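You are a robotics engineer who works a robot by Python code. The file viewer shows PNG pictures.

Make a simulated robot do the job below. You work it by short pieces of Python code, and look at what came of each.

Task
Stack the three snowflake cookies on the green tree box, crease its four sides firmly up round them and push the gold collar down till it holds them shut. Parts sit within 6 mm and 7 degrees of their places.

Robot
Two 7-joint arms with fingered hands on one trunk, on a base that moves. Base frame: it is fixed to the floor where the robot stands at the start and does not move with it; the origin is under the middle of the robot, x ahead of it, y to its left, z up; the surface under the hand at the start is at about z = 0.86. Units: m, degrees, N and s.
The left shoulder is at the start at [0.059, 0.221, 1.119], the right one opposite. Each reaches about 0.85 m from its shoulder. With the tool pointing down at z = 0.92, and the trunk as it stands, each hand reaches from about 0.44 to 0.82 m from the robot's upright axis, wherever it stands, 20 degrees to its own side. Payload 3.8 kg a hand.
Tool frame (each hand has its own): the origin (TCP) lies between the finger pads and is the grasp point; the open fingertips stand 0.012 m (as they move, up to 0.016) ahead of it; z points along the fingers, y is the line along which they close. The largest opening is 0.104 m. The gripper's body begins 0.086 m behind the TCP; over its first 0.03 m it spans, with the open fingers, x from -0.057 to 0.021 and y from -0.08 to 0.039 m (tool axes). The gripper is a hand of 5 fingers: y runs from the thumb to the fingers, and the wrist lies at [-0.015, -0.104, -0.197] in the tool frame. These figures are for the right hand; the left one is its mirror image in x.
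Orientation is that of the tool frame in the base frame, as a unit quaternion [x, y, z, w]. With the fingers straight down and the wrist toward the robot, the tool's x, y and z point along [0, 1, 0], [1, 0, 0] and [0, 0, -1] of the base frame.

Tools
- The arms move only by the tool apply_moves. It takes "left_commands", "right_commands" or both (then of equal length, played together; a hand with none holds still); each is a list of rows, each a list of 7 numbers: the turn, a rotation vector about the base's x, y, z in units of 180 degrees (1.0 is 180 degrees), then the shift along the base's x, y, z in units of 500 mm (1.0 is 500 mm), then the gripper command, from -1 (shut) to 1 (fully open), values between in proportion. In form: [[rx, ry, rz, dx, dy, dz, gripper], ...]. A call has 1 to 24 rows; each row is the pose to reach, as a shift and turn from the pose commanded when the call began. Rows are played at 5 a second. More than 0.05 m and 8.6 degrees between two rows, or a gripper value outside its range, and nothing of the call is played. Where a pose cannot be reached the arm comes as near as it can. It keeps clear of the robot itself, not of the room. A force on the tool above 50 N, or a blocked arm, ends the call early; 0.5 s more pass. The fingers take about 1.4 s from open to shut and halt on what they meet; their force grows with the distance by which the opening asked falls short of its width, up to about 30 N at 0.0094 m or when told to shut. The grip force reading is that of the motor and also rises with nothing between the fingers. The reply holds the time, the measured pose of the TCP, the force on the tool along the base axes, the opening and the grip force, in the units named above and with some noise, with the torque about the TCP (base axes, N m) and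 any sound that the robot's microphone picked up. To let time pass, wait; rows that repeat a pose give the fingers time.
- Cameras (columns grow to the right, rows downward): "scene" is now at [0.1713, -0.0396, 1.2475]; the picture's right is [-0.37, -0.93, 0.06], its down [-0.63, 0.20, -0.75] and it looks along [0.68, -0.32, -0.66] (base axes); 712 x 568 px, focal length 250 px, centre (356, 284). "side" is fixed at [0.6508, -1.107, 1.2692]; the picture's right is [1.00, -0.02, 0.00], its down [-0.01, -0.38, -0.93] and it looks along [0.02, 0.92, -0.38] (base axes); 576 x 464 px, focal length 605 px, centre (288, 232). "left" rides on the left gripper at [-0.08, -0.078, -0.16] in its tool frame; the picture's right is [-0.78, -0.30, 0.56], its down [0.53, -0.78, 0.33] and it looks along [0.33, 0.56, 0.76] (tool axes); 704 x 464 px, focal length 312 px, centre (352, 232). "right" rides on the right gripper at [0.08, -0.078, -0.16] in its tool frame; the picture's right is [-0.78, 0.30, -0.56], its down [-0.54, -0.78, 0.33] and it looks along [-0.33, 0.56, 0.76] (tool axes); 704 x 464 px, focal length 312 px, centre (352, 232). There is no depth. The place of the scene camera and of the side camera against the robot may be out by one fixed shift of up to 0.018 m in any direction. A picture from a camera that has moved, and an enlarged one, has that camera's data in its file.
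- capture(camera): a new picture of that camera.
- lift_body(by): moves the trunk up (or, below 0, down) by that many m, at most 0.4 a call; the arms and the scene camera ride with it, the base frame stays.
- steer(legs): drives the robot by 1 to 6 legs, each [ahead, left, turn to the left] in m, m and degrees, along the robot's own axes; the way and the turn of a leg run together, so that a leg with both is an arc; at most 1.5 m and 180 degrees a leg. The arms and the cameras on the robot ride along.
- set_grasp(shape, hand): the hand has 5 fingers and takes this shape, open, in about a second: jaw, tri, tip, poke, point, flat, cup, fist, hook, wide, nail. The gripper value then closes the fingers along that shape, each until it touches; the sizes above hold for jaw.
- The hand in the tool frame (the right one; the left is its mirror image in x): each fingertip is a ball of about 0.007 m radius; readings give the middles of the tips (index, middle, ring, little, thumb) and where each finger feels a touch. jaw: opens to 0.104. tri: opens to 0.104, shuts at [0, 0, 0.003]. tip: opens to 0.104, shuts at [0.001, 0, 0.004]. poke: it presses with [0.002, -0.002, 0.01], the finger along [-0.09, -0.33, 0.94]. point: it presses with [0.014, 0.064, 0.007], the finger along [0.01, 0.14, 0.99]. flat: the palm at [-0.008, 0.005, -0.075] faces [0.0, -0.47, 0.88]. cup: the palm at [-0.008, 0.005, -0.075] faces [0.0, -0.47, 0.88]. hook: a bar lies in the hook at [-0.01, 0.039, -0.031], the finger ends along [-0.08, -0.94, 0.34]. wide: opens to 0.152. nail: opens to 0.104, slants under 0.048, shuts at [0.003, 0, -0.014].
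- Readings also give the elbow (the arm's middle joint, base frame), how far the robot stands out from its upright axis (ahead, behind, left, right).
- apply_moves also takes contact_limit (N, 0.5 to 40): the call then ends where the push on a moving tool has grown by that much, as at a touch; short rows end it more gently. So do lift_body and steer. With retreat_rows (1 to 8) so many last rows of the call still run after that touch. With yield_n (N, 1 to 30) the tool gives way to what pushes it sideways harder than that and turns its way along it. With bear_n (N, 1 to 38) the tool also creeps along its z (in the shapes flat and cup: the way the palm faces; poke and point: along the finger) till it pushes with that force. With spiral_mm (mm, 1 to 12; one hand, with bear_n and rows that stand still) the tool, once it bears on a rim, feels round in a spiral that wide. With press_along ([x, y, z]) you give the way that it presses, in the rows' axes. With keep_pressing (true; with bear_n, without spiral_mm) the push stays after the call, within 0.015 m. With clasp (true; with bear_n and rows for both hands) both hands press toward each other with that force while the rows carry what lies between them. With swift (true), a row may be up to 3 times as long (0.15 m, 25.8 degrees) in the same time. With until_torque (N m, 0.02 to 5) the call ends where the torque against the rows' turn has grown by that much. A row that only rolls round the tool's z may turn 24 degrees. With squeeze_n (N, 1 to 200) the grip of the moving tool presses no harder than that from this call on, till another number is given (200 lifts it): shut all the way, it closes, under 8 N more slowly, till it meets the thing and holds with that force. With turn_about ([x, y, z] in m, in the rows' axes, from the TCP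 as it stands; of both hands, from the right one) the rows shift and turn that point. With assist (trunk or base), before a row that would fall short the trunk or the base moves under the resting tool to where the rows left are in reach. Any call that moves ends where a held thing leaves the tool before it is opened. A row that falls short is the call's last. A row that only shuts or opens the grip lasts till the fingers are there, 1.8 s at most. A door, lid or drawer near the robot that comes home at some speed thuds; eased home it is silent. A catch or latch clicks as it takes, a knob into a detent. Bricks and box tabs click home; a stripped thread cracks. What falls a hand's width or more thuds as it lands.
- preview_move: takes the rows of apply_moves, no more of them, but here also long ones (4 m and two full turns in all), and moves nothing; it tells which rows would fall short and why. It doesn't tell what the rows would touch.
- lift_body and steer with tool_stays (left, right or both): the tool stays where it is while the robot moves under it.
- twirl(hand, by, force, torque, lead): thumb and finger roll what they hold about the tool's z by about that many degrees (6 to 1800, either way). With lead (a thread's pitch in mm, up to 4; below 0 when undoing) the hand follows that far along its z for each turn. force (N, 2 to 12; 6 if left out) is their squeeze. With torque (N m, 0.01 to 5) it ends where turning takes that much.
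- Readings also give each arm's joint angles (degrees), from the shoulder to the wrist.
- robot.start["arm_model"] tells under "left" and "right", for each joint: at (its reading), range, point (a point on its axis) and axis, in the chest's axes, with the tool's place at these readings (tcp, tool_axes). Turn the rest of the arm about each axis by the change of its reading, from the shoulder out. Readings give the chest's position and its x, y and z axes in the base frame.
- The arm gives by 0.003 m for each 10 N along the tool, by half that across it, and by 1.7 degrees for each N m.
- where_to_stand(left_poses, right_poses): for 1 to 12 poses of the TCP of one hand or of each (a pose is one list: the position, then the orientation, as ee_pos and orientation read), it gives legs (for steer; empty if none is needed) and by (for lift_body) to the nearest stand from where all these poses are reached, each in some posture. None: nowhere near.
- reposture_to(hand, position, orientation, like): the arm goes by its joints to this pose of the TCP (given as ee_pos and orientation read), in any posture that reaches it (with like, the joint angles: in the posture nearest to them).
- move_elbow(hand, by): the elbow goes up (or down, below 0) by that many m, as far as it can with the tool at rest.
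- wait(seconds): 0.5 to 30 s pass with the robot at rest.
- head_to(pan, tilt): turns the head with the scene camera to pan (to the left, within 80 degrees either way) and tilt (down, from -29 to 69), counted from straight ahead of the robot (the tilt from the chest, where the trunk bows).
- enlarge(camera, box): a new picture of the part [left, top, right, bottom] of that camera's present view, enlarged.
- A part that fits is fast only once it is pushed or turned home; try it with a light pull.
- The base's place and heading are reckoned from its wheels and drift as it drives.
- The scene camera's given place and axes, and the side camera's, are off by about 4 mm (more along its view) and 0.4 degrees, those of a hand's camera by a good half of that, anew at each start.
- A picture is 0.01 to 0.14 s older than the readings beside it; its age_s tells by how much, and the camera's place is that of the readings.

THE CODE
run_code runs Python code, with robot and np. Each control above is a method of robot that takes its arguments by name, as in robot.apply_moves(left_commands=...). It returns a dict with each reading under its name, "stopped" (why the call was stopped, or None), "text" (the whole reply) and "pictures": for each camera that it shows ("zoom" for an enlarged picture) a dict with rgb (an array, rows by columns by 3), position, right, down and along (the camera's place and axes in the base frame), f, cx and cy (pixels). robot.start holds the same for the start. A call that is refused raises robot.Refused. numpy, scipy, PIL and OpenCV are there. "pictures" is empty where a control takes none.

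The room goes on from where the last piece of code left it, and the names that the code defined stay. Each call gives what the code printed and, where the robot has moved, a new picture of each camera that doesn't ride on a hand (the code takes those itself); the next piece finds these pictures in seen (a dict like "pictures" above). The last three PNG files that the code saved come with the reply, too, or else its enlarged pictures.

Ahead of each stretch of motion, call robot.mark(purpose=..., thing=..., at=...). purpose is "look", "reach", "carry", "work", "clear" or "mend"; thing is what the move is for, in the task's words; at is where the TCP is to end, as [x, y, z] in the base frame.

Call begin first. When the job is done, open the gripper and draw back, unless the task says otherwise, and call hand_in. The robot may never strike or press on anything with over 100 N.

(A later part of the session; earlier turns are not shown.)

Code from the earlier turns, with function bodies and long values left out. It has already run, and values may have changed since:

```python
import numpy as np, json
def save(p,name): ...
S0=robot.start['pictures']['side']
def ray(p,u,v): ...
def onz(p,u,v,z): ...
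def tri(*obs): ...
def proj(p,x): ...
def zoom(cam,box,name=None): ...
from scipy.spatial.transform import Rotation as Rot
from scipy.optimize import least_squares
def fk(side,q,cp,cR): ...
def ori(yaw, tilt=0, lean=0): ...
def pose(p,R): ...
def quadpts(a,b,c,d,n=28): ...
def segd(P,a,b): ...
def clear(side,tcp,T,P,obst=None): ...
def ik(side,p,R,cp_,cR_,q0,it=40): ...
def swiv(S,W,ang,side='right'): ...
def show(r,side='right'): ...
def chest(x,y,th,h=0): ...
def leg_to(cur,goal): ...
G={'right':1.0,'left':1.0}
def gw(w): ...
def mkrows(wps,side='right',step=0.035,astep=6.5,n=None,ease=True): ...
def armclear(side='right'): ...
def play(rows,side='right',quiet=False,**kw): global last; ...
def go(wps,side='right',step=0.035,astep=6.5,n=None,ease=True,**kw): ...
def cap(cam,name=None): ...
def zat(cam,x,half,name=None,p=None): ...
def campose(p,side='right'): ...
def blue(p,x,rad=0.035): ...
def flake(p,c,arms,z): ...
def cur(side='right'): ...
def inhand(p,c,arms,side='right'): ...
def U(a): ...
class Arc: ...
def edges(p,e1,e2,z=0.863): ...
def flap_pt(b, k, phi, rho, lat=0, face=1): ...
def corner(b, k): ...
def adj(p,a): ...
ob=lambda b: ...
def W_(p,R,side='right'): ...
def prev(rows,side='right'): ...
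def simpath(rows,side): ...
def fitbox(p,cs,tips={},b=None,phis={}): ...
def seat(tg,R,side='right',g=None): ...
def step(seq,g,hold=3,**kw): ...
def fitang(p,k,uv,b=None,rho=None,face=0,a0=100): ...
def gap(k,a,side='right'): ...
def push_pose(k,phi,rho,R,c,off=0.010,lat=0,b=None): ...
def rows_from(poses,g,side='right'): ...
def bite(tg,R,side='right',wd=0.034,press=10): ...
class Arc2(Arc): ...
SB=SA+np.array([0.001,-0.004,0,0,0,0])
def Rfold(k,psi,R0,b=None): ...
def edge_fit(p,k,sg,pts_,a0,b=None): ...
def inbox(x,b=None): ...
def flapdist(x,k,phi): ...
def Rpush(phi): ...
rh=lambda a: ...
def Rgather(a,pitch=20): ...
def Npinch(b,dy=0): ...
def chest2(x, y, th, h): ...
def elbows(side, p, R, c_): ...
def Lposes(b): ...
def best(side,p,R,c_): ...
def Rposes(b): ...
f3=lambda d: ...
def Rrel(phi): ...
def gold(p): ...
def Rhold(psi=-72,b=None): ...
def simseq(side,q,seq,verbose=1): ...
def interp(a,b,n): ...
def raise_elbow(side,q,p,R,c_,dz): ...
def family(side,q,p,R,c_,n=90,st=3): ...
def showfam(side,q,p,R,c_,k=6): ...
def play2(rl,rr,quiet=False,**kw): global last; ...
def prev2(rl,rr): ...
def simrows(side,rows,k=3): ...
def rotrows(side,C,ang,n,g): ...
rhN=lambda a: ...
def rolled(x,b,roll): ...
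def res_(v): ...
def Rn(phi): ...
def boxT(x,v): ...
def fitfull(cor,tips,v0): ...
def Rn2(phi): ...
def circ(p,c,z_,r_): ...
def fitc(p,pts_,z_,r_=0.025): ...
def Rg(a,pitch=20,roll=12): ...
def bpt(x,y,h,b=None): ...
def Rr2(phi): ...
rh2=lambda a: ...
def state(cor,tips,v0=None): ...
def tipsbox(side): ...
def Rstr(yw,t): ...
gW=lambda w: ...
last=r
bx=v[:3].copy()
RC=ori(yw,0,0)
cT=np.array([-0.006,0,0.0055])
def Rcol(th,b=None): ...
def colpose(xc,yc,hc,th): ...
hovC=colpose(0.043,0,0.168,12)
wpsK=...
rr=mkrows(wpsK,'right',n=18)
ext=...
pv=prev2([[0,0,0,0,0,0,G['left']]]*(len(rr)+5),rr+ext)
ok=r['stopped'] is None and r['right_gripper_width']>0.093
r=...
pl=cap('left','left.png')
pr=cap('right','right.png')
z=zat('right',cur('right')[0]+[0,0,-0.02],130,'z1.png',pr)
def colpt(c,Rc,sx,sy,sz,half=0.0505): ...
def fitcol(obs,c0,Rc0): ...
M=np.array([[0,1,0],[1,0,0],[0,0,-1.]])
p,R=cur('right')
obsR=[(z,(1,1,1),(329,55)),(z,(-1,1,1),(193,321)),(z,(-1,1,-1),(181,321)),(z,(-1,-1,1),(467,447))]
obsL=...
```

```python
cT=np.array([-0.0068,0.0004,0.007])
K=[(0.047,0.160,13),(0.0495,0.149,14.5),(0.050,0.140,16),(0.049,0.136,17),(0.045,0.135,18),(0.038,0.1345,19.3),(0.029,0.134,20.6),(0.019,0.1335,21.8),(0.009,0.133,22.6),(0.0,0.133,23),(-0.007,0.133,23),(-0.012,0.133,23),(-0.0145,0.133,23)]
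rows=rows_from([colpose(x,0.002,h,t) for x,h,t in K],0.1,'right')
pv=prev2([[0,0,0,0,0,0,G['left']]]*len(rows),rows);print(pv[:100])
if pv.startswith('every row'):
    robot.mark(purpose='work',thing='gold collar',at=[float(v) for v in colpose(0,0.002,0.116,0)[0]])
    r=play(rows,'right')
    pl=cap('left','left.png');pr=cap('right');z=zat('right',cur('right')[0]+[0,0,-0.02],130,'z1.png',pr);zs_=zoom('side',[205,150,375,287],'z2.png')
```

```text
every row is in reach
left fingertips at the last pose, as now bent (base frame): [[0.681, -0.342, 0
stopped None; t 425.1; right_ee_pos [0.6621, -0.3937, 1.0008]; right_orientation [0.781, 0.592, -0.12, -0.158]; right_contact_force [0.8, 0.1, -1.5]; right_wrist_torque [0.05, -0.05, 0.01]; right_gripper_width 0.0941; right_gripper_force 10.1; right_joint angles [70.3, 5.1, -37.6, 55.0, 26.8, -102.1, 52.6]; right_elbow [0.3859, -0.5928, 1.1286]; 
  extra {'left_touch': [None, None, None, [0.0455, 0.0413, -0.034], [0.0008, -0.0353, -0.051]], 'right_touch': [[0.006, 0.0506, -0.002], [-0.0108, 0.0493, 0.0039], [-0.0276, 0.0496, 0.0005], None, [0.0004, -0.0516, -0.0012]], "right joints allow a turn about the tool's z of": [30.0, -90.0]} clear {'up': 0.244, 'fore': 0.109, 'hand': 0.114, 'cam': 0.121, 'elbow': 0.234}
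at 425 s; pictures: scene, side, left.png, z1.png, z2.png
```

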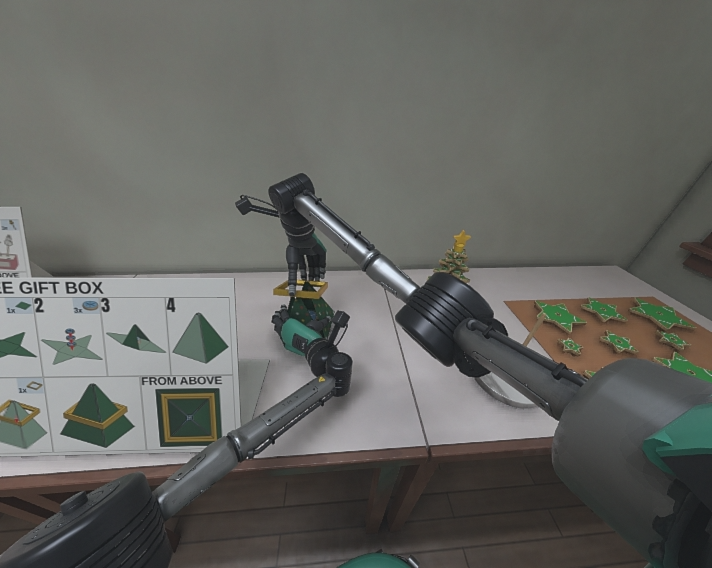

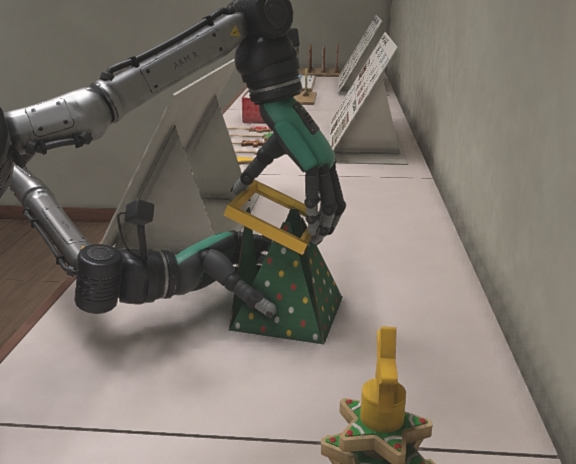

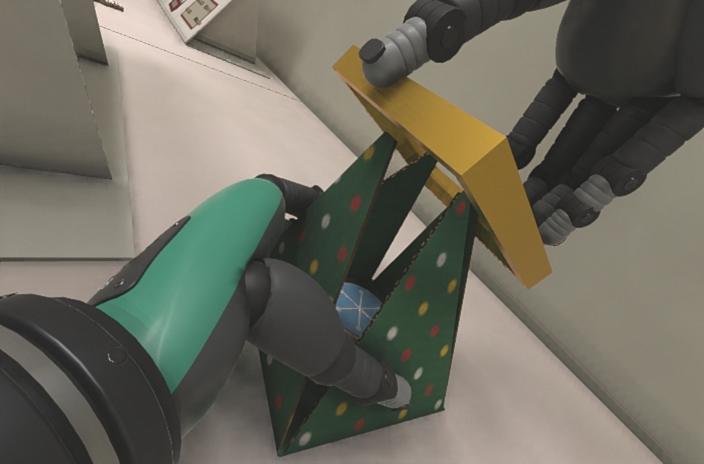

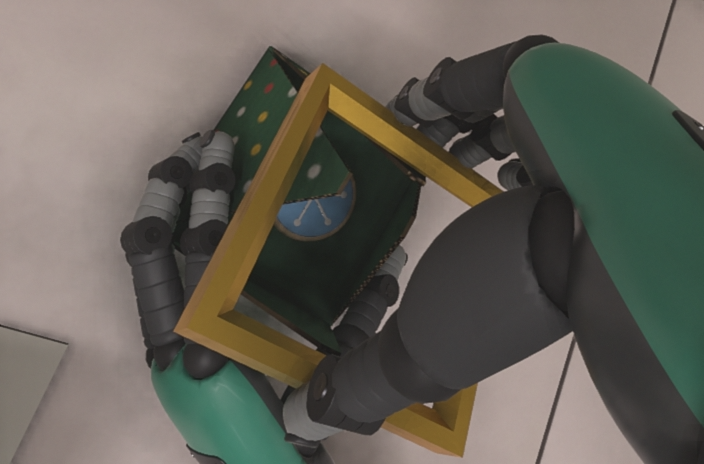

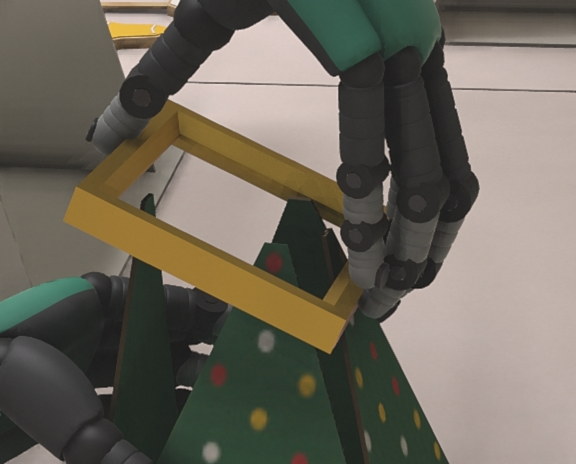

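```python
print(bx,G,cT)
print(cur('left'),cur('right'))
print(last['text'])
```

```text
[  0.6701  -0.403  -15.5702] {'right': 0.1, 'left': 0.4078947368421053} [-0.0068  0.0004  0.007 ]
(array([ 0.6605, -0.3953,  0.9083]), array([[-0.2937,  0.2329,  0.9271],
       [ 0.263 ,  0.9521, -0.156 ],
       [-0.919 ,  0.1982, -0.3408]])) (array([ 0.6627, -0.392 ,  1.0015]), array([[ 0.2706,  0.8869, -0.3744],
       [ 0.9626, -0.2497,  0.104 ],
       [-0.0012, -0.3886, -0.9213]]))
t: 425.1
left_ee_pos: [0.662, -0.3945, 0.9081]
left_orientation: [0.156, 0.805, 0.012, 0.573]
left_contact_force: [-0.5, 0.3, 1.9]
left_wrist_torque: [0.07, 0.04, 0.03]
left_gripper_width: 0.0994
left_gripper_force: 0.8
left_shape: wide
left_fingertips: [[-0.0065, 0.0576, 0.0037], [0.0112, 0.0611, 0.0034], [0.0273, 0.0551, -0.0002], [0.0426, 0.0566, -0.019], [-0.0006, -0.0621, 0.0016]]
left_touch: [-, -, -, [0.0455, 0.0413, -0.034], [0.0008, -0.0353, -0.051]]
left_joint angles: [50.0, -5.6, -80.3, 57.7, -37.6, -77.7, 168.9]
left_elbow: [0.2422, -0.2202, 1.0293]
right_ee_pos: [0.6621, -0.3937, 1.0008]
right_orientation: [0.781, 0.592, -0.12, -0.158]
right_contact_force: [0.8, 0.1, -1.5]
right_wrist_torque: [0.05, -0.05, 0.01]
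right_gripper_width: 0.0941
right_gripper_force: 10.1
right_shape: wide
right_fingertips: [[0.0061, 0.0563, 0.0033], [-0.0104, 0.056, 0.0038], [-0.027, 0.0548, 0.0009], [-0.0417, 0.0492, -0.0148], [-0.0008, -0.0581, 0.0024]]
right_touch: [[0.006, 0.0506, -0.002], [-0.0108, 0.0493, 0.0039], [-0.0276, 0.0496, 0.0005], -, [0.0004, -0.0516, -0.0012]]
right_joint angles: [70.3, 5.1, -37.6, 55.0, 26.8, -102.1, 52.6]
right_elbow: [0.3859, -0.5928, 1.1286]
right joints allow a turn about the tool's z of: [30.0, -90.0]
trunk travel left (down, up): [-0.3, 0.157]
robot x, y, heading: [0.042, -0.43, 12.0]
stands out: [0.692, 0.391, 0.358, 0.344]
chest position: [0.0291, -0.432, 1.2277]
chest axes: [[0.9767, 0.2041, -0.0667], [-0.2045, 0.9789, 0.0002], [0.0654, 0.0135, 0.9978]]
head pan, tilt: [-21.9, 32.3]
at 425 s; pictures: none, as the robot has not moved
```

```python
c=bpt(0,0,0.11)
ps=cap('side');zat('side',c,70,'a.png',ps)
pr=cap('right','b.png');pl=cap('left','c.png')
tipsbox('left');tipsbox('right')
```

```text
left TCP [-0.0113  0.0049  0.0463]
[[-0.0073  0.0605  0.0624]
 [-0.014   0.067   0.047 ]
 [-0.0228  0.0636  0.0322]
 [-0.0459  0.0659  0.0248]
 [-0.0076 -0.0559  0.034 ]]
right TCP [-0.01    0.0086  0.1395]
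[[ 0.0406  0.0145  0.1145]
 [ 0.0401 -0.002   0.1142]
 [ 0.0401 -0.0186  0.1174]
 [ 0.041  -0.0333  0.134 ]
 [-0.0645  0.0079  0.1598]]
at 425 s; pictures: a.png, b.png, c.png
```

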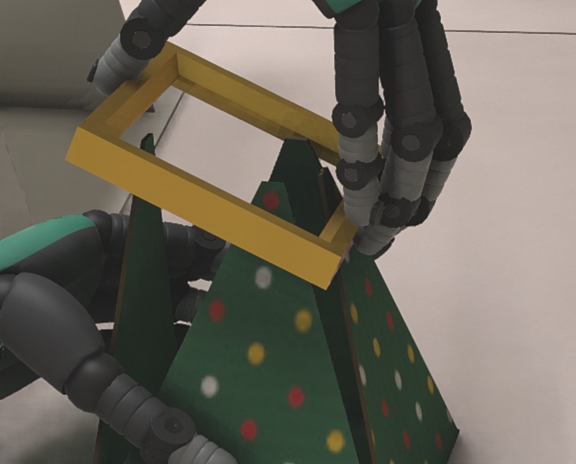

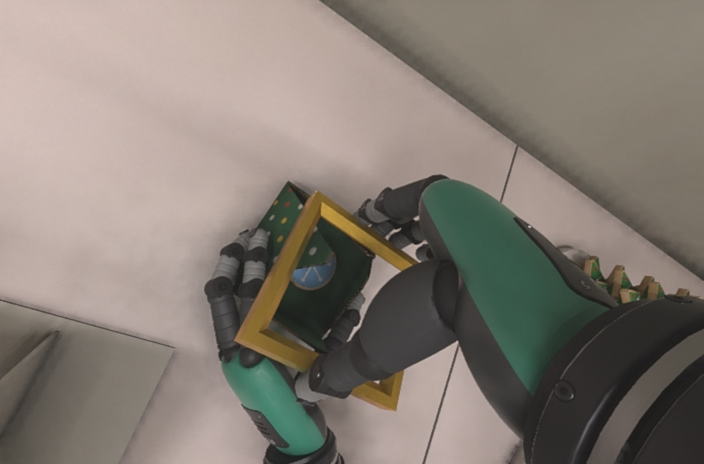

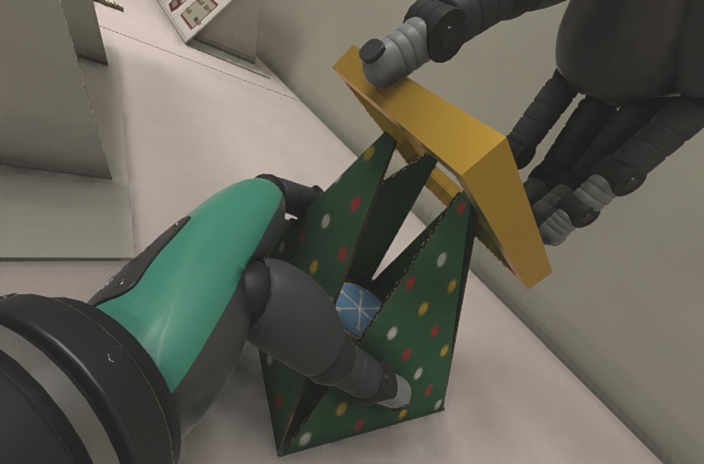

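```python
p1,R1=colpose(-0.017,0.002,0.126,12);p2,R2=colpose(-0.019,0.002,0.119,0)
rows=mkrows([(p1,R1,None),(p2,R2,None)],'right',step=0.008,astep=3)
print(len(rows));print(robot.preview_move(right_commands=[[float(v) for v in r] for r in rows])['text']);print(simrows('right',rows))
robot.mark(purpose='carry',thing='gold collar',at=[float(v) for v in p2])
r=play(rows,'right',contact_limit=5)
ps=cap('side');zat('side',c,70,'a.png',ps)
pr=cap('right','b.png');pl=cap('left','c.png')
tipsbox('left');tipsbox('right')
```

```text
10
every row is in reach
right fingertips at the last pose, as now bent (base frame): [[0.709, -0.398, 0.984], [0.704, -0.415, 0.983], [0.699, -0.43, 0.986], [0.689, -0.443, 1.002], [0.597, -0.374, 0.985]]
[ 0.662 -0.392  1.001] [  70.    6.  -38.   57.   26. -102.   53.] [ 0.39 -0.59  1.13] [ 0.63 -0.4   1.22] 0.0 card 0.105 tree 0.203
[ 0.658 -0.39   0.996] [  65.    8.  -41.   67.   22. -101.   57.] [ 0.38 -0.61  1.11] [ 0.6  -0.39  1.21] 0.0 card 0.084 tree 0.187
[ 0.655 -0.39   0.991] [  62.   11.  -44.   76.   17. -100.   61.] [ 0.37 -0.62  1.09] [ 0.57 -0.38  1.2 ] 0.0 card 0.055 tree 0.173
[ 0.654 -0.389  0.988] [ 60.  12. -47.  81.  12. -99.  64.] [ 0.37 -0.63  1.08] [ 0.55 -0.38  1.19] 0.0 card 0.035 tree 0.165
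[ 0.654 -0.389  0.988] [ 60.  12. -47.  81.  12. -99.  64.] [ 0.37 -0.63  1.08] [ 0.55 -0.38  1.19] 0.0 card 0.035 tree 0.165
[ 59.6515  12.2977 -47.1411  80.628   12.2546 -98.5714  64.0494]
stopped None; t 427.4; right_ee_pos [0.6533, -0.3888, 0.9876]; right_orientation [0.796, 0.605, 0.002, -0.005]; right_contact_force [0.4, -0.6, -1.2]; right_wrist_torque [0.04, 0.0, 0.02]; right_gripper_width 0.1004; right_gripper_force 10.1; right_joint angles [63.4, 15.7, -53.5, 80.8, 19.0, -97.0, 68.7]; right_elbow [0.3733, -0.6421, 1.094]; 
  extra {'left_touch': [None, None, None, [0.0457, 0.0407, -0.0333], [0.0005, -0.0355, -0.051]], 'right_touch': [[0.006, 0.0492, -0.0003], [-0.012, 0.0498, 0.0042], [-0.0277, 0.0507, 0.0011], None, [-0.0005, -0.0525, -0.0015]], "right joints allow a turn about the tool's z of": [60.0, -130.0]} clear {'up': 0.295, 'fore': 0.037, 'hand': 0.038, 'cam': 0.041, 'elbow': 0.285}
left TCP [-0.0113  0.0049  0.0462]
[[-0.0073  0.0606  0.0624]
 [-0.0139  0.067   0.0469]
 [-0.0228  0.0636  0.0321]
 [-0.0458  0.0659  0.0248]
 [-0.0077 -0.0559  0.034 ]]
right TCP [-0.0206  0.0087  0.1263]
[[ 0.0357  0.0148  0.1227]
 [ 0.0351 -0.0038  0.1226]
 [ 0.0341 -0.0199  0.1244]
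 [ 0.0288 -0.0331  0.1405]
 [-0.0787  0.0078  0.1243]]
at 427 s; pictures: scene, side, a.png, b.png, c.png
```

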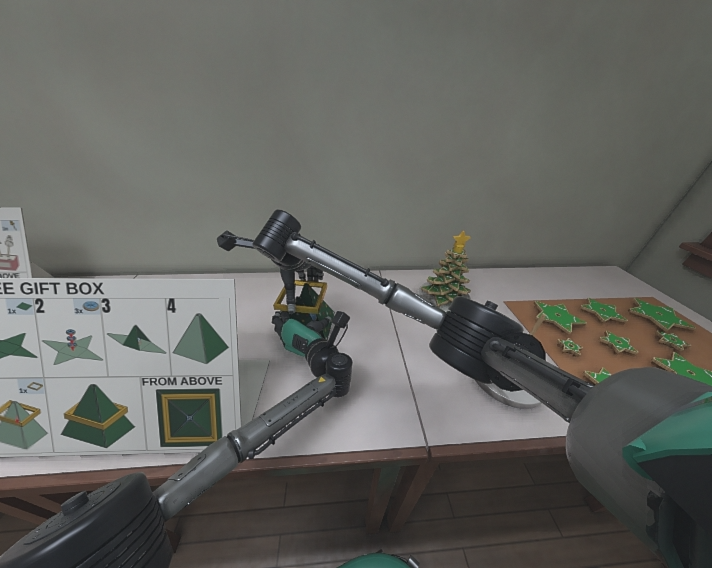

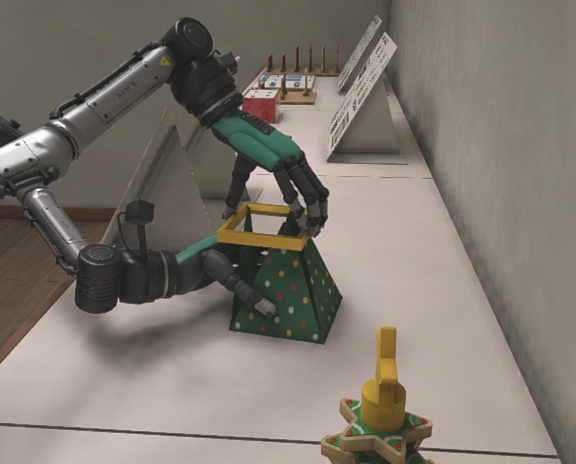

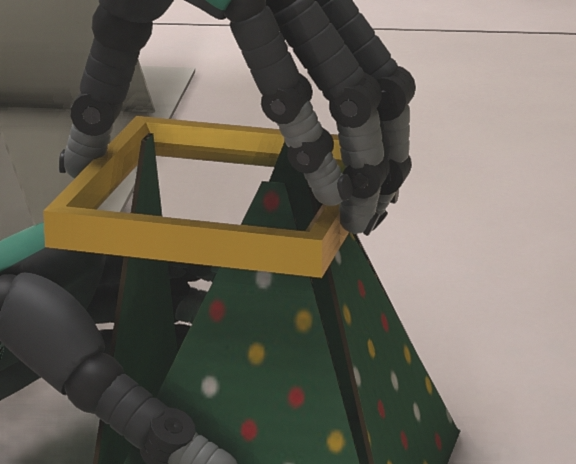

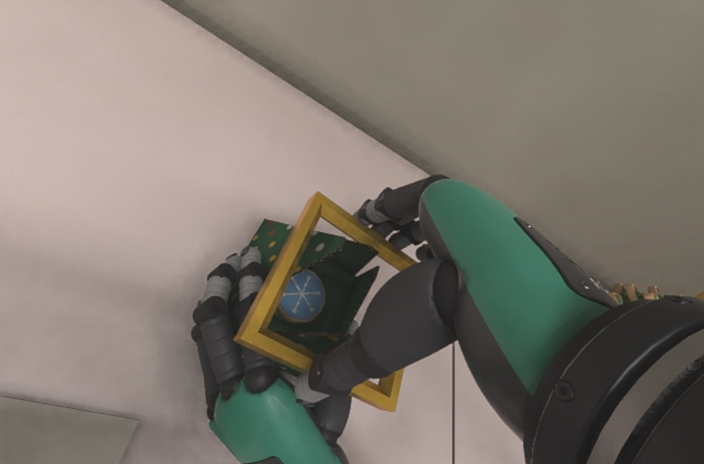

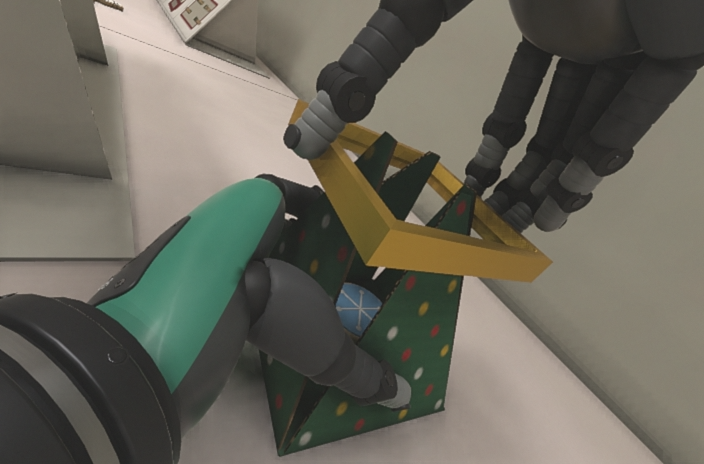

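```python
p2,R2=colpose(0.0,0.002,0.117,0)
n=6
rr=mkrows([(p2,R2,None)],'right',n=n)
pl0,Rl0=cur('left')
rl=mkrows([(pl0,Rl0,gW(0.138))],'left',n=n)
# then the withdrawal
pw=np.array([0.539,-0.39,0.914]);Rw=Rg(-7.3,20,12)
rl2=mkrows([(pl0-U(bx[2])*0.05+[0,0,0.001],Rot.from_rotvec(0.3*Rot.from_matrix(Rw@Rl0.T).as_rotvec()).as_matrix()@Rl0,gW(0.138)),(pw,Rw,gW(0.138))],'left',step=0.02)
for r_ in rl2: r_[6]=gW(0.138)
RL=rl+rl2;RR=rr+[rr[-1]]*len(rl2)
print(len(RL));print(prev2(RL,RR));print(simrows('left',RL));print(simrows('right',rr))
print(inbox(pw))
```

```text
14
every row is in reach
left fingertips at the last pose, as now bent (base frame): [[0.557, -0.336, 0.93], [0.553, -0.328, 0.915], [0.544, -0.33, 0.9], [0.522, -0.322, 0.893], [0.53, -0.449, 0.902]]
right fingertips at the last pose, as now bent (base frame): [[0.728, -0.404, 0.982], [0.723, -0.421, 0.981], [0.718, -0.436, 0.984], [0.709, -0.448, 1.0], [0.617, -0.379, 0.982]]
[ 0.661 -0.395  0.908] [ 50.  -6. -80.  57. -38. -78. 169.] [ 0.24 -0.22  1.03] [ 0.45 -0.46  0.94] 0.0 card 0.046 tree 0.308
[ 0.661 -0.395  0.908] [ 50.  -6. -80.  57. -38. -78. 169.] [ 0.24 -0.22  1.03] [ 0.45 -0.46  0.94] 0.0 card 0.046 tree 0.308
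[ 0.65  -0.391  0.908] [ 49.  -3. -81.  61. -38. -79. 169.] [ 0.23 -0.21  1.03] [ 0.44 -0.46  0.94] 0.0 card 0.045 tree 0.316
[ 0.601 -0.382  0.91 ] [ 45.   4. -82.  76. -40. -87. 166.] [ 0.22 -0.18  1.01] [ 0.39 -0.45  0.94] 0.0 card 0.052 tree 0.344
[ 0.55  -0.387  0.913] [ 42.   7. -84.  86. -42. -95. 164.] [ 0.2  -0.17  1.  ] [ 0.34 -0.46  0.95] 0.0 card 0.063 tree 0.351
[ 0.539 -0.39   0.914] [ 41.   7. -85.  88. -43. -97. 164.] [ 0.19 -0.17  0.99] [ 0.33 -0.46  0.95] 0.0 card 0.062 tree 0.35
[ 40.8677   6.9333 -84.9612  87.7864 -42.7282 -97.1367 163.9579]
[ 0.655 -0.39   0.988] [ 64.  15. -53.  80.  19. -97.  68.] [ 0.37 -0.64  1.1 ] [ 0.55 -0.38  1.19] 0.0 card 0.038 tree 0.153
[ 0.666 -0.393  0.987] [ 65.  15. -54.  77.  19. -95.  67.] [ 0.38 -0.64  1.1 ] [ 0.56 -0.38  1.18] 0.0 card 0.042 tree 0.155
[ 0.672 -0.394  0.986] [ 65.  15. -54.  75.  19. -94.  67.] [ 0.38 -0.64  1.1 ] [ 0.57 -0.38  1.18] 0.0 card 0.045 tree 0.157
[ 65.0335  14.5846 -53.5262  75.2848  19.0136 -93.9616  66.7768]
[-0.1297 -0.0227  0.052 ]
at 427 s; pictures: scene, side
```

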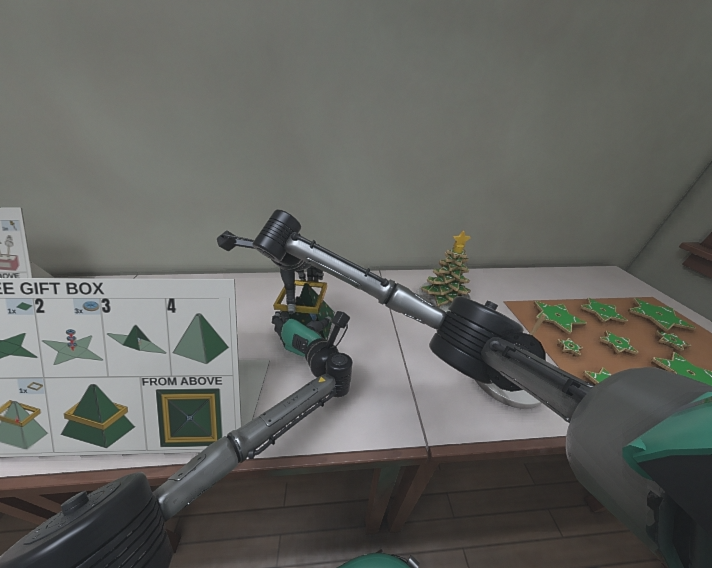

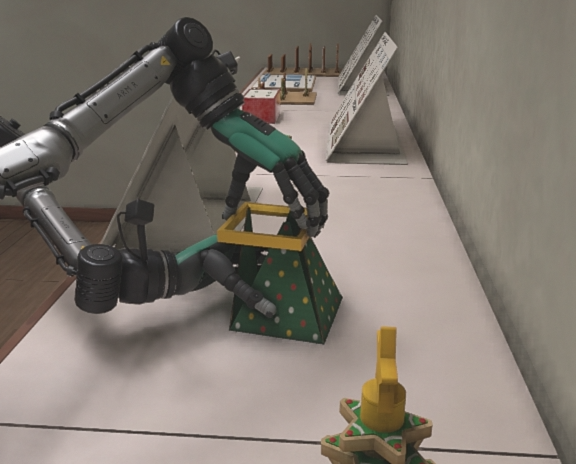

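```python
robot.mark(purpose='carry',thing='gold collar',at=[float(v) for v in p2])
r=play2(rl,rr)
ps=cap('side');zat('side',c,70,'a.png',ps)
pr=cap('right','b.png');pl=cap('left','c.png')
tipsbox('left');tipsbox('right');print(last['left_touch'],last['right_touch'])
```

```text
stopped None; t 429.0; left_ee_pos [0.6619, -0.3945, 0.9077]; left_orientation [0.155, 0.804, 0.011, 0.574]; left_contact_force [-0.3, -0.4, -1.3]; left_wrist_torque [-0.01, 0.02, 0.0]; left_gripper_width 0.1399; left_gripper_force 0.0; left_joint angles [49.9, -5.7, -80.3, 57.3, -37.7, -77.5, 169.3]; left_elbow [0.2416, -0.2217, 1.0328]; 
stopped None; t 429.0; right_ee_pos [0.6731, -0.3942, 0.9841]; right_orientation [0.796, 0.605, 0.001, 0.002]; right_contact_force [-0.3, -0.1, -0.8]; right_wrist_torque [0.01, 0.0, 0.0]; right_gripper_width 0.0944; right_gripper_force 10.1; right_joint angles [64.7, 14.8, -53.4, 75.7, 18.6, -94.0, 66.7]; right_elbow [0.3756, -0.6383, 1.0996]; 
{'up': 0.141, 'fore': 0.045, 'hand': 0.057, 'cam': 0.129, 'elbow': 0.131} {'up': 0.289, 'fore': 0.045, 'hand': 0.047, 'cam': 0.06, 'elbow': 0.279}
left TCP [-0.011   0.0049  0.0459]
[[-0.0188  0.0772  0.0686]
 [-0.0241  0.0804  0.0533]
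 [-0.0335  0.0827  0.0403]
 [-0.0558  0.0784  0.03  ]
 [-0.0176 -0.0718  0.0341]]
right TCP [0.0002 0.0091 0.1221]
[[ 0.0561  0.0151  0.1184]
 [ 0.0552 -0.002   0.119 ]
 [ 0.0553 -0.0185  0.1212]
 [ 0.0494 -0.0326  0.1371]
 [-0.0575  0.008   0.1202]]
Traceback (most recent call last):
  File "code195", line 5, in <module>
    tipsbox('left');tipsbox('right');print(last['left_touch'],last['right_touch'])
                                           ~~~~^^^^^^^^^^^^^^
KeyError: 'left_touch'
at 429 s; pictures: scene, side, a.png, b.png, c.png
```

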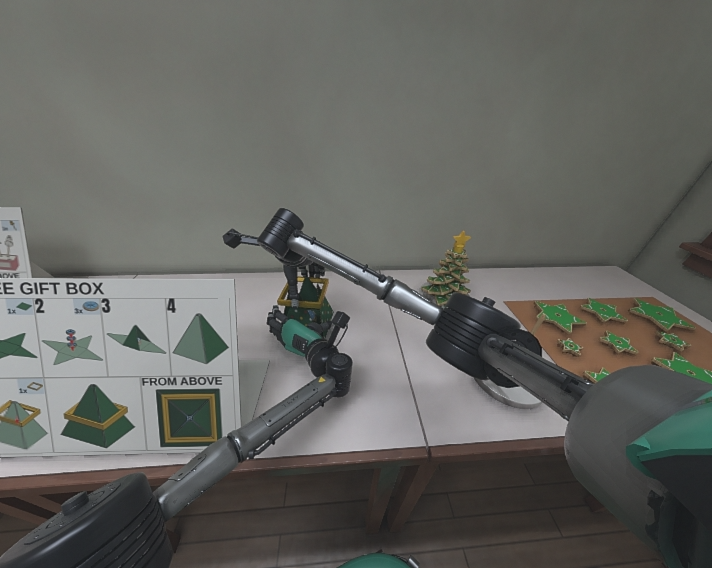

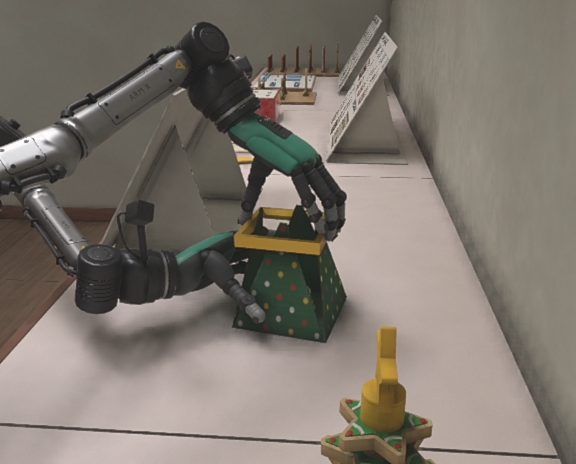

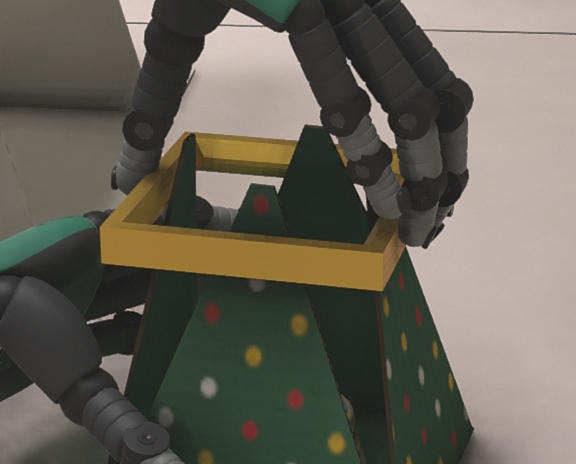

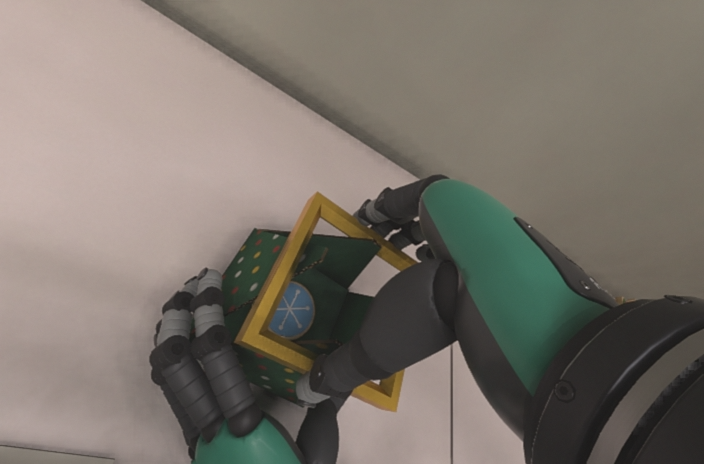

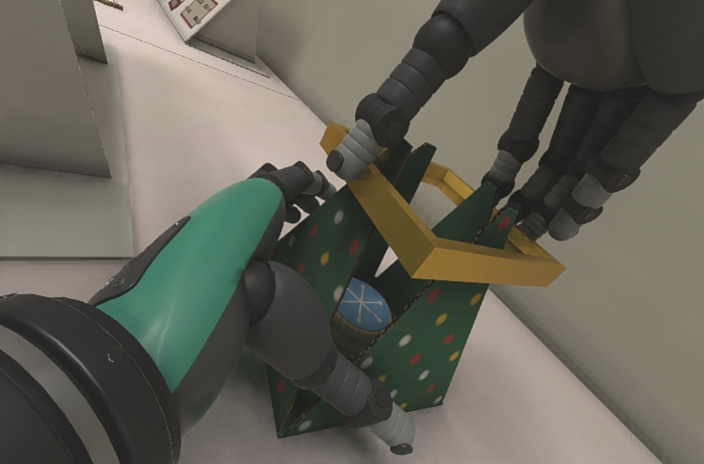

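```python
pl0,Rl0=cur('left')
rl2=mkrows([(pl0-U(bx[2])*0.05+[0,0,0.001],Rot.from_rotvec(0.3*Rot.from_matrix(Rw@Rl0.T).as_rotvec()).as_matrix()@Rl0,None),(pw,Rw,None)],'left',step=0.022)
robot.mark(purpose='clear',thing='green tree box',at=[float(v) for v in pw])
r=play(rl2,'left')
ps=cap('side');zat('side',bpt(0,0,0.06),85,'a.png',ps)
pr=cap('right','b.png');pl=cap('left','c.png')
tipsbox('left');tipsbox('right')
```

```text
stopped None; t 430.8; left_ee_pos [0.5403, -0.3882, 0.9163]; left_orientation [0.139, 0.807, 0.022, 0.573]; left_contact_force [0.4, -0.2, 0.1]; left_wrist_torque [0.0, -0.01, -0.04]; left_gripper_width 0.1396; left_gripper_force 0.0; left_joint angles [38.6, 6.9, -82.3, 88.5, -45.2, -95.8, 161.8]; left_elbow [0.1905, -0.1656, 0.9865]; 
  extra {'right_touch': [[0.0056, 0.0497, -0.0014], [-0.0101, 0.0501, 0.0042], [-0.0264, 0.0499, 0.001], None, [-0.0005, -0.0522, -0.0018]], "left joints allow a turn about the tool's z of": [360.0, -50.0]} clear {'up': 0.172, 'fore': 0.099, 'hand': 0.061, 'cam': 0.121, 'elbow': 0.162}
left TCP [-0.1299 -0.0191  0.055 ]
[[-0.1405  0.0528  0.0778]
 [-0.146   0.0557  0.0625]
 [-0.1555  0.0577  0.0494]
 [-0.1798  0.053   0.0401]
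 [-0.1332 -0.096   0.0433]]
right TCP [-0.      0.0092  0.1222]
[[ 0.0559  0.0152  0.1186]
 [ 0.055  -0.0019  0.1192]
 [ 0.0551 -0.0183  0.1214]
 [ 0.0491 -0.0325  0.1373]
 [-0.0586  0.0096  0.1205]]
at 431 s; pictures: scene, side, a.png, b.png, c.png
```

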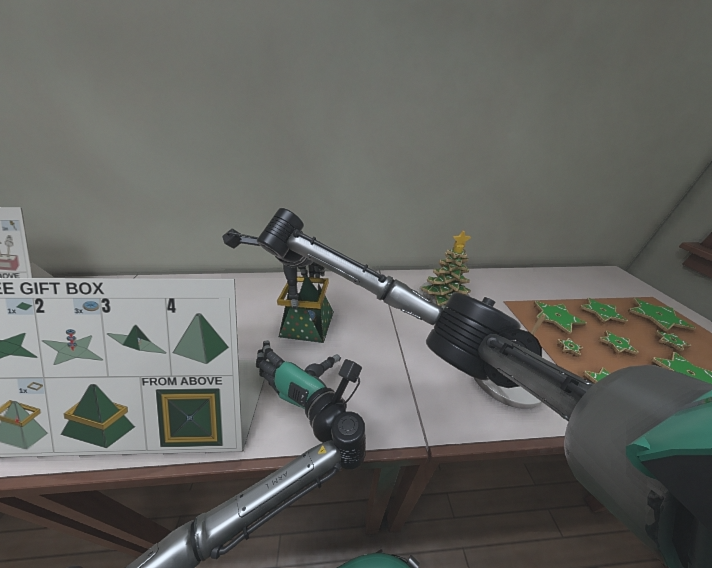

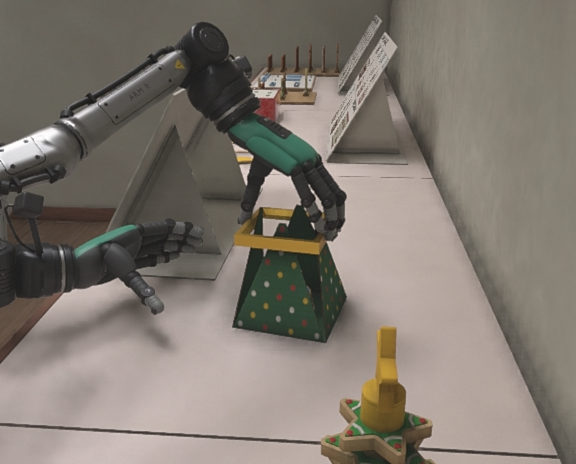

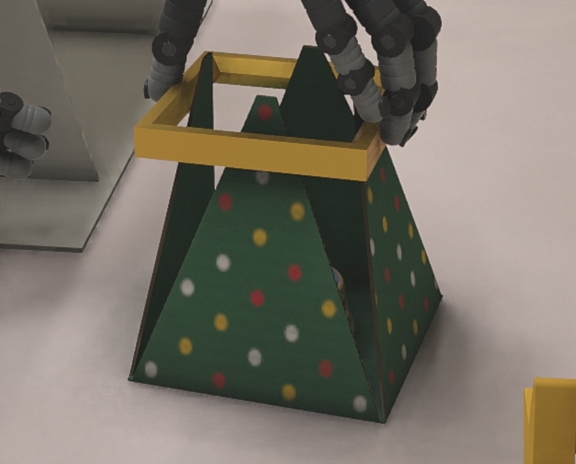

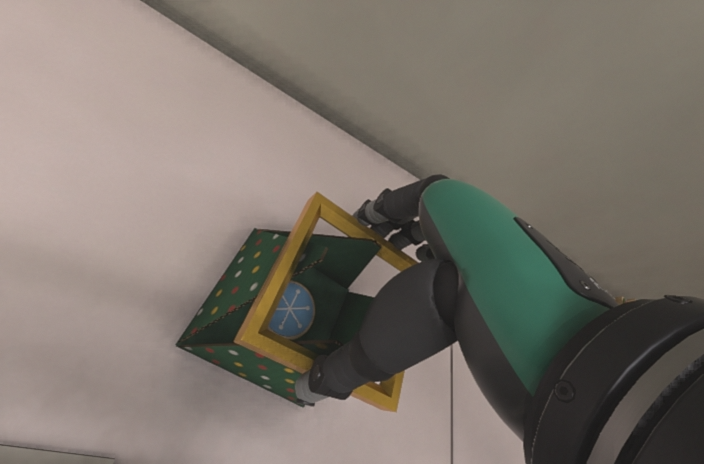

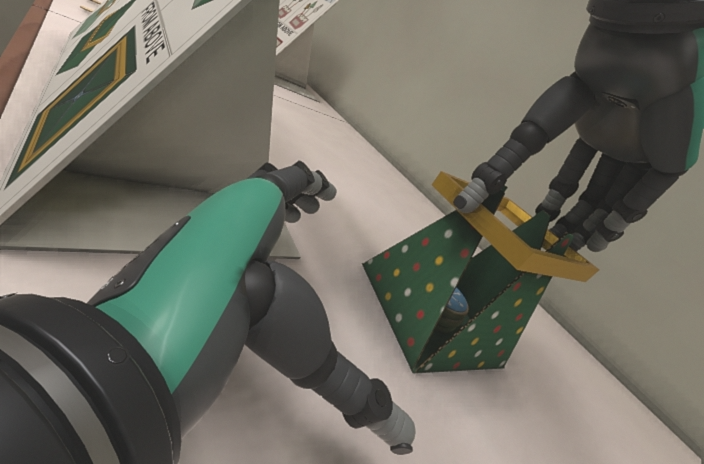

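```python
pz=zat('side',bpt(0,0,0.06),85,None,ps)
pzr=zoom('right',[150,170,530,420],'b.png')
pzl=zoom('left',[330,160,680,391],'c.png')
print(fitbox(pr,{0:(254,229),1:(176,345),2:(303,406)}))
print(fitbox(pl,{1:(362,264),2:(416,372),3:(505,368)}))
print(fitbox(adj(pz,SB),{2:(128,379),3:(385,422),0:(442,296)}))
```

```text
(array([  0.6761,  -0.3972, -17.7089]), array([ 0.3, -0.6, -0.1,  0.3, -0. ,  0.1]))
(array([  0.6756,  -0.396 , -17.6762]), array([ 1.3,  0.2, -0.8,  0.7, -0.5, -0.7]))
(array([  0.6742,  -0.4029, -18.0138]), array([ 4.7,  0.3, -2.7, -0.5, -2.1,  1.9]))
at 431 s; pictures: b.png, c.png
```

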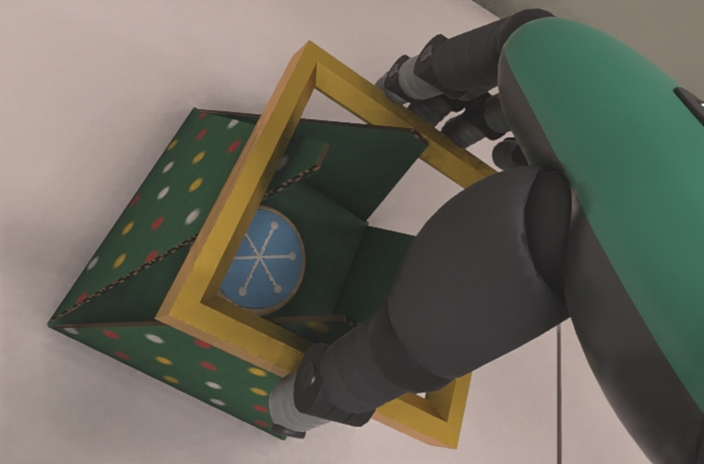

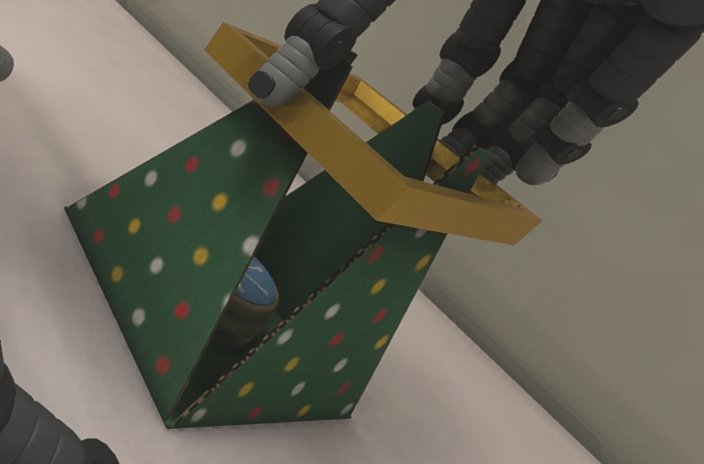

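```python
bx=np.array([0.676,-0.3968,-17.7])
pt,Rt=cur('right')
c0=pt+Rt@cT;Rc0=Rot.from_euler('z',-15.6,degrees=True).as_matrix()
obs=[(pzr,(1,1,1),(310,41)),(pzr,(-1,1,1),(170,317)),(pzr,(-1,1,-1),(156,318)),(pzr,(-1,-1,1),(457,448)),
     (pzl,(-1,1,1),(223,23)),(pzl,(-1,1,-1),(206,49)),(pzl,(-1,-1,1),(405,178)),(pzl,(-1,-1,-1),(378,220)),(pzl,(1,-1,1),(541,220)),(pzl,(1,-1,-1),(516,245))]
cc,Rc=fitcol(obs,c0,Rc0)
print(inbox(cc),Rot.from_matrix(Rc).as_euler('zyx',degrees=True),'in tool',Rt.T@(cc-pt), 'nominal',inbox(c0))
cc1,Rc1=fitcol(obs[:4],c0,Rc0);print(inbox(cc1),Rot.from_matrix(Rc1).as_euler('zyx',degrees=True))
print(type(S0), S0.keys() if hasattr(S0,'keys') else '')
from PIL import Image
im=Image.fromarray(np.array(S0['rgb'])).crop((130,200,450,420)).resize((960,660),Image.LANCZOS);im.save('a.png')
im=Image.fromarray(np.array(ps['rgb'])).crop((130,200,450,420)).resize((960,660),Image.LANCZOS);im.save('b.png')
```

```text
[-1.8 -1.6 -4.2 -1.4 -3.7  0.1 -2.   2.5  2.1 -0.9  1.4 -0.6  4.1  4.9
  2.  -0.4  2.1  2.   0.9  1.2]
[-0.0052 -0.0035  0.117 ] [-15.9414   0.1998  -0.3396] in tool [-0.0049 -0.0013  0.0053] nominal [-0.0034 -0.0053  0.1153]
[-0.2 -0.3 -0.3 -0.5  0.6  0.6 -0.2  0.2]
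[-0.0036 -0.0056  0.1154] [-15.4307  -0.6643  -1.4294]
<class 'dict'> dict_keys(['position', 'right', 'down', 'along', 'f', 'cx', 'cy', 'age_s', 'rgb'])
at 431 s; pictures: a.png, b.png
```

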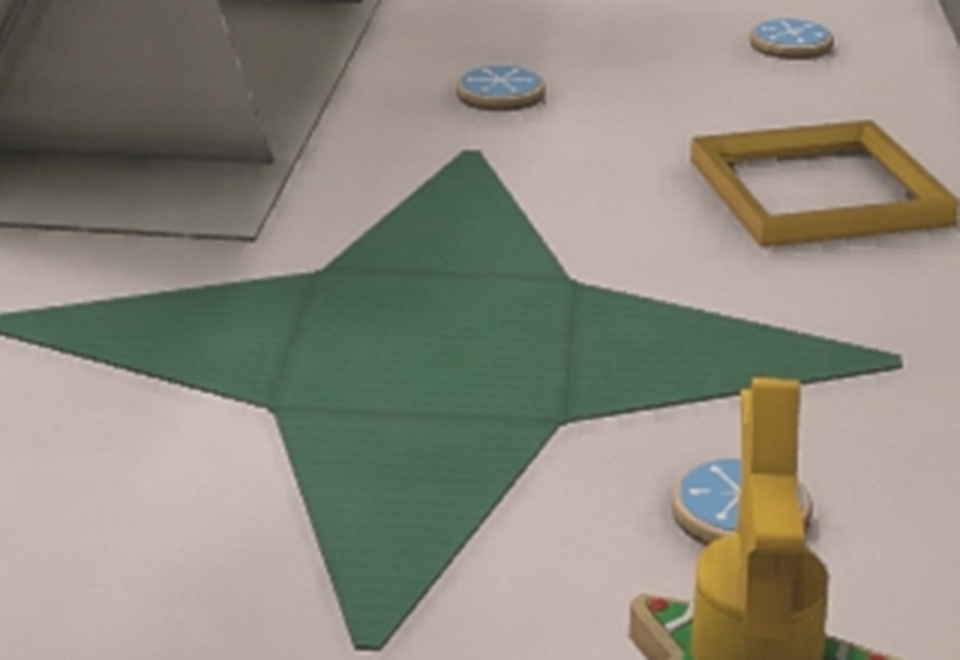

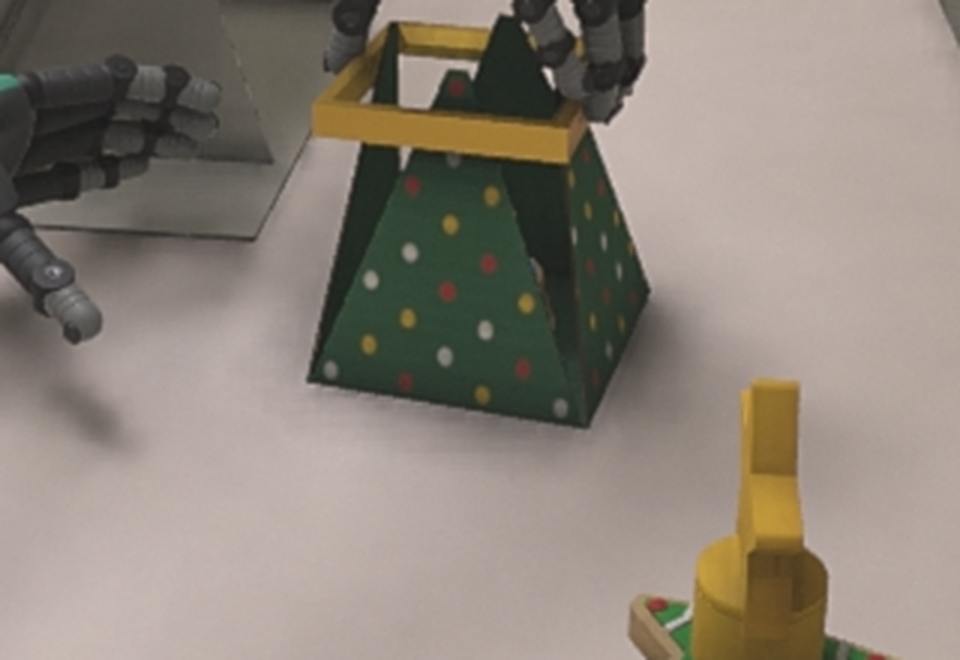

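```python
p1,R1=colpose(0.0,0.0,0.098,0);p2,R2=colpose(0,0,0.070,0)
rows=mkrows([(p1,R1,None),(p2,R2,None)],'right',step=0.006,astep=3)
print(len(rows));print(robot.preview_move(right_commands=[[float(v) for v in r] for r in rows])['text']);print(simrows('right',rows))
robot.mark(purpose='work',thing='gold collar',at=[float(v) for v in p2])
r=play(rows,'right',contact_limit=5)
ps=cap('side');pz=zat('side',bpt(0,0,0.08),85,'a.png',ps)
pr=cap('right','b.png');pl=cap('left');pzl=zoom('left',[330,160,680,391],'c.png')
tipsbox('right')
```

```text
10
every row is in reach
right fingertips at the last pose, as now bent (base frame): [[0.733, -0.402, 0.936], [0.727, -0.418, 0.936], [0.722, -0.433, 0.939], [0.712, -0.446, 0.955], [0.623, -0.373, 0.937]]
[ 0.674 -0.393  0.981] [ 65.  14. -54.  74.  18. -94.  67.] [ 0.38 -0.63  1.1 ] [ 0.57 -0.38  1.18] 0.0 card 0.041 tree 0.16
[ 0.678 -0.39   0.968] [ 65.  13. -54.  71.  17. -92.  69.] [ 0.38 -0.63  1.1 ] [ 0.57 -0.37  1.17] 0.0 card 0.034 tree 0.166
[ 0.678 -0.39   0.951] [ 63.  13. -55.  71.  17. -91.  69.] [ 0.37 -0.63  1.09] [ 0.57 -0.37  1.15] 0.0 card 0.03 tree 0.166
[ 0.678 -0.39   0.939] [ 62.  12. -55.  70.  16. -89.  70.] [ 0.37 -0.63  1.09] [ 0.57 -0.37  1.14] 0.0 card 0.029 tree 0.166
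[ 0.678 -0.39   0.939] [ 62.  12. -55.  70.  16. -89.  70.] [ 0.37 -0.63  1.09] [ 0.57 -0.37  1.14] 0.0 card 0.029 tree 0.166
[ 62.3935  12.4811 -55.2203  69.8318  16.1062 -89.186   69.9389]
stopped None; t 433.4; right_ee_pos [0.6781, -0.3903, 0.9389]; right_orientation [0.807, 0.591, 0.002, 0.001]; right_contact_force [-0.5, 0.6, -0.5]; right_wrist_torque [0.04, -0.05, -0.01]; right_gripper_width 0.0945; right_gripper_force 9.8; right_joint angles [62.7, 13.4, -56.1, 71.0, 16.9, -89.4, 70.4]; right_elbow [0.373, -0.6331, 1.091]; 
  extra {'right_touch': [[0.0063, 0.0502, -0.0011], [-0.011, 0.0502, 0.0033], [-0.0267, 0.0498, 0.0008], None, [-0.0002, -0.0523, -0.001]], "right joints allow a turn about the tool's z of": [50.0, -110.0]} clear {'up': 0.281, 'fore': 0.029, 'hand': 0.031, 'cam': 0.075, 'elbow': 0.271}
right TCP [-0.0016  0.0056  0.0767]
[[ 0.0543  0.0118  0.073 ]
 [ 0.0534 -0.0053  0.0735]
 [ 0.0535 -0.0218  0.0757]
 [ 0.0476 -0.036   0.0917]
 [-0.0602  0.0058  0.0751]]
at 433 s; pictures: scene, side, a.png, b.png, c.png
```

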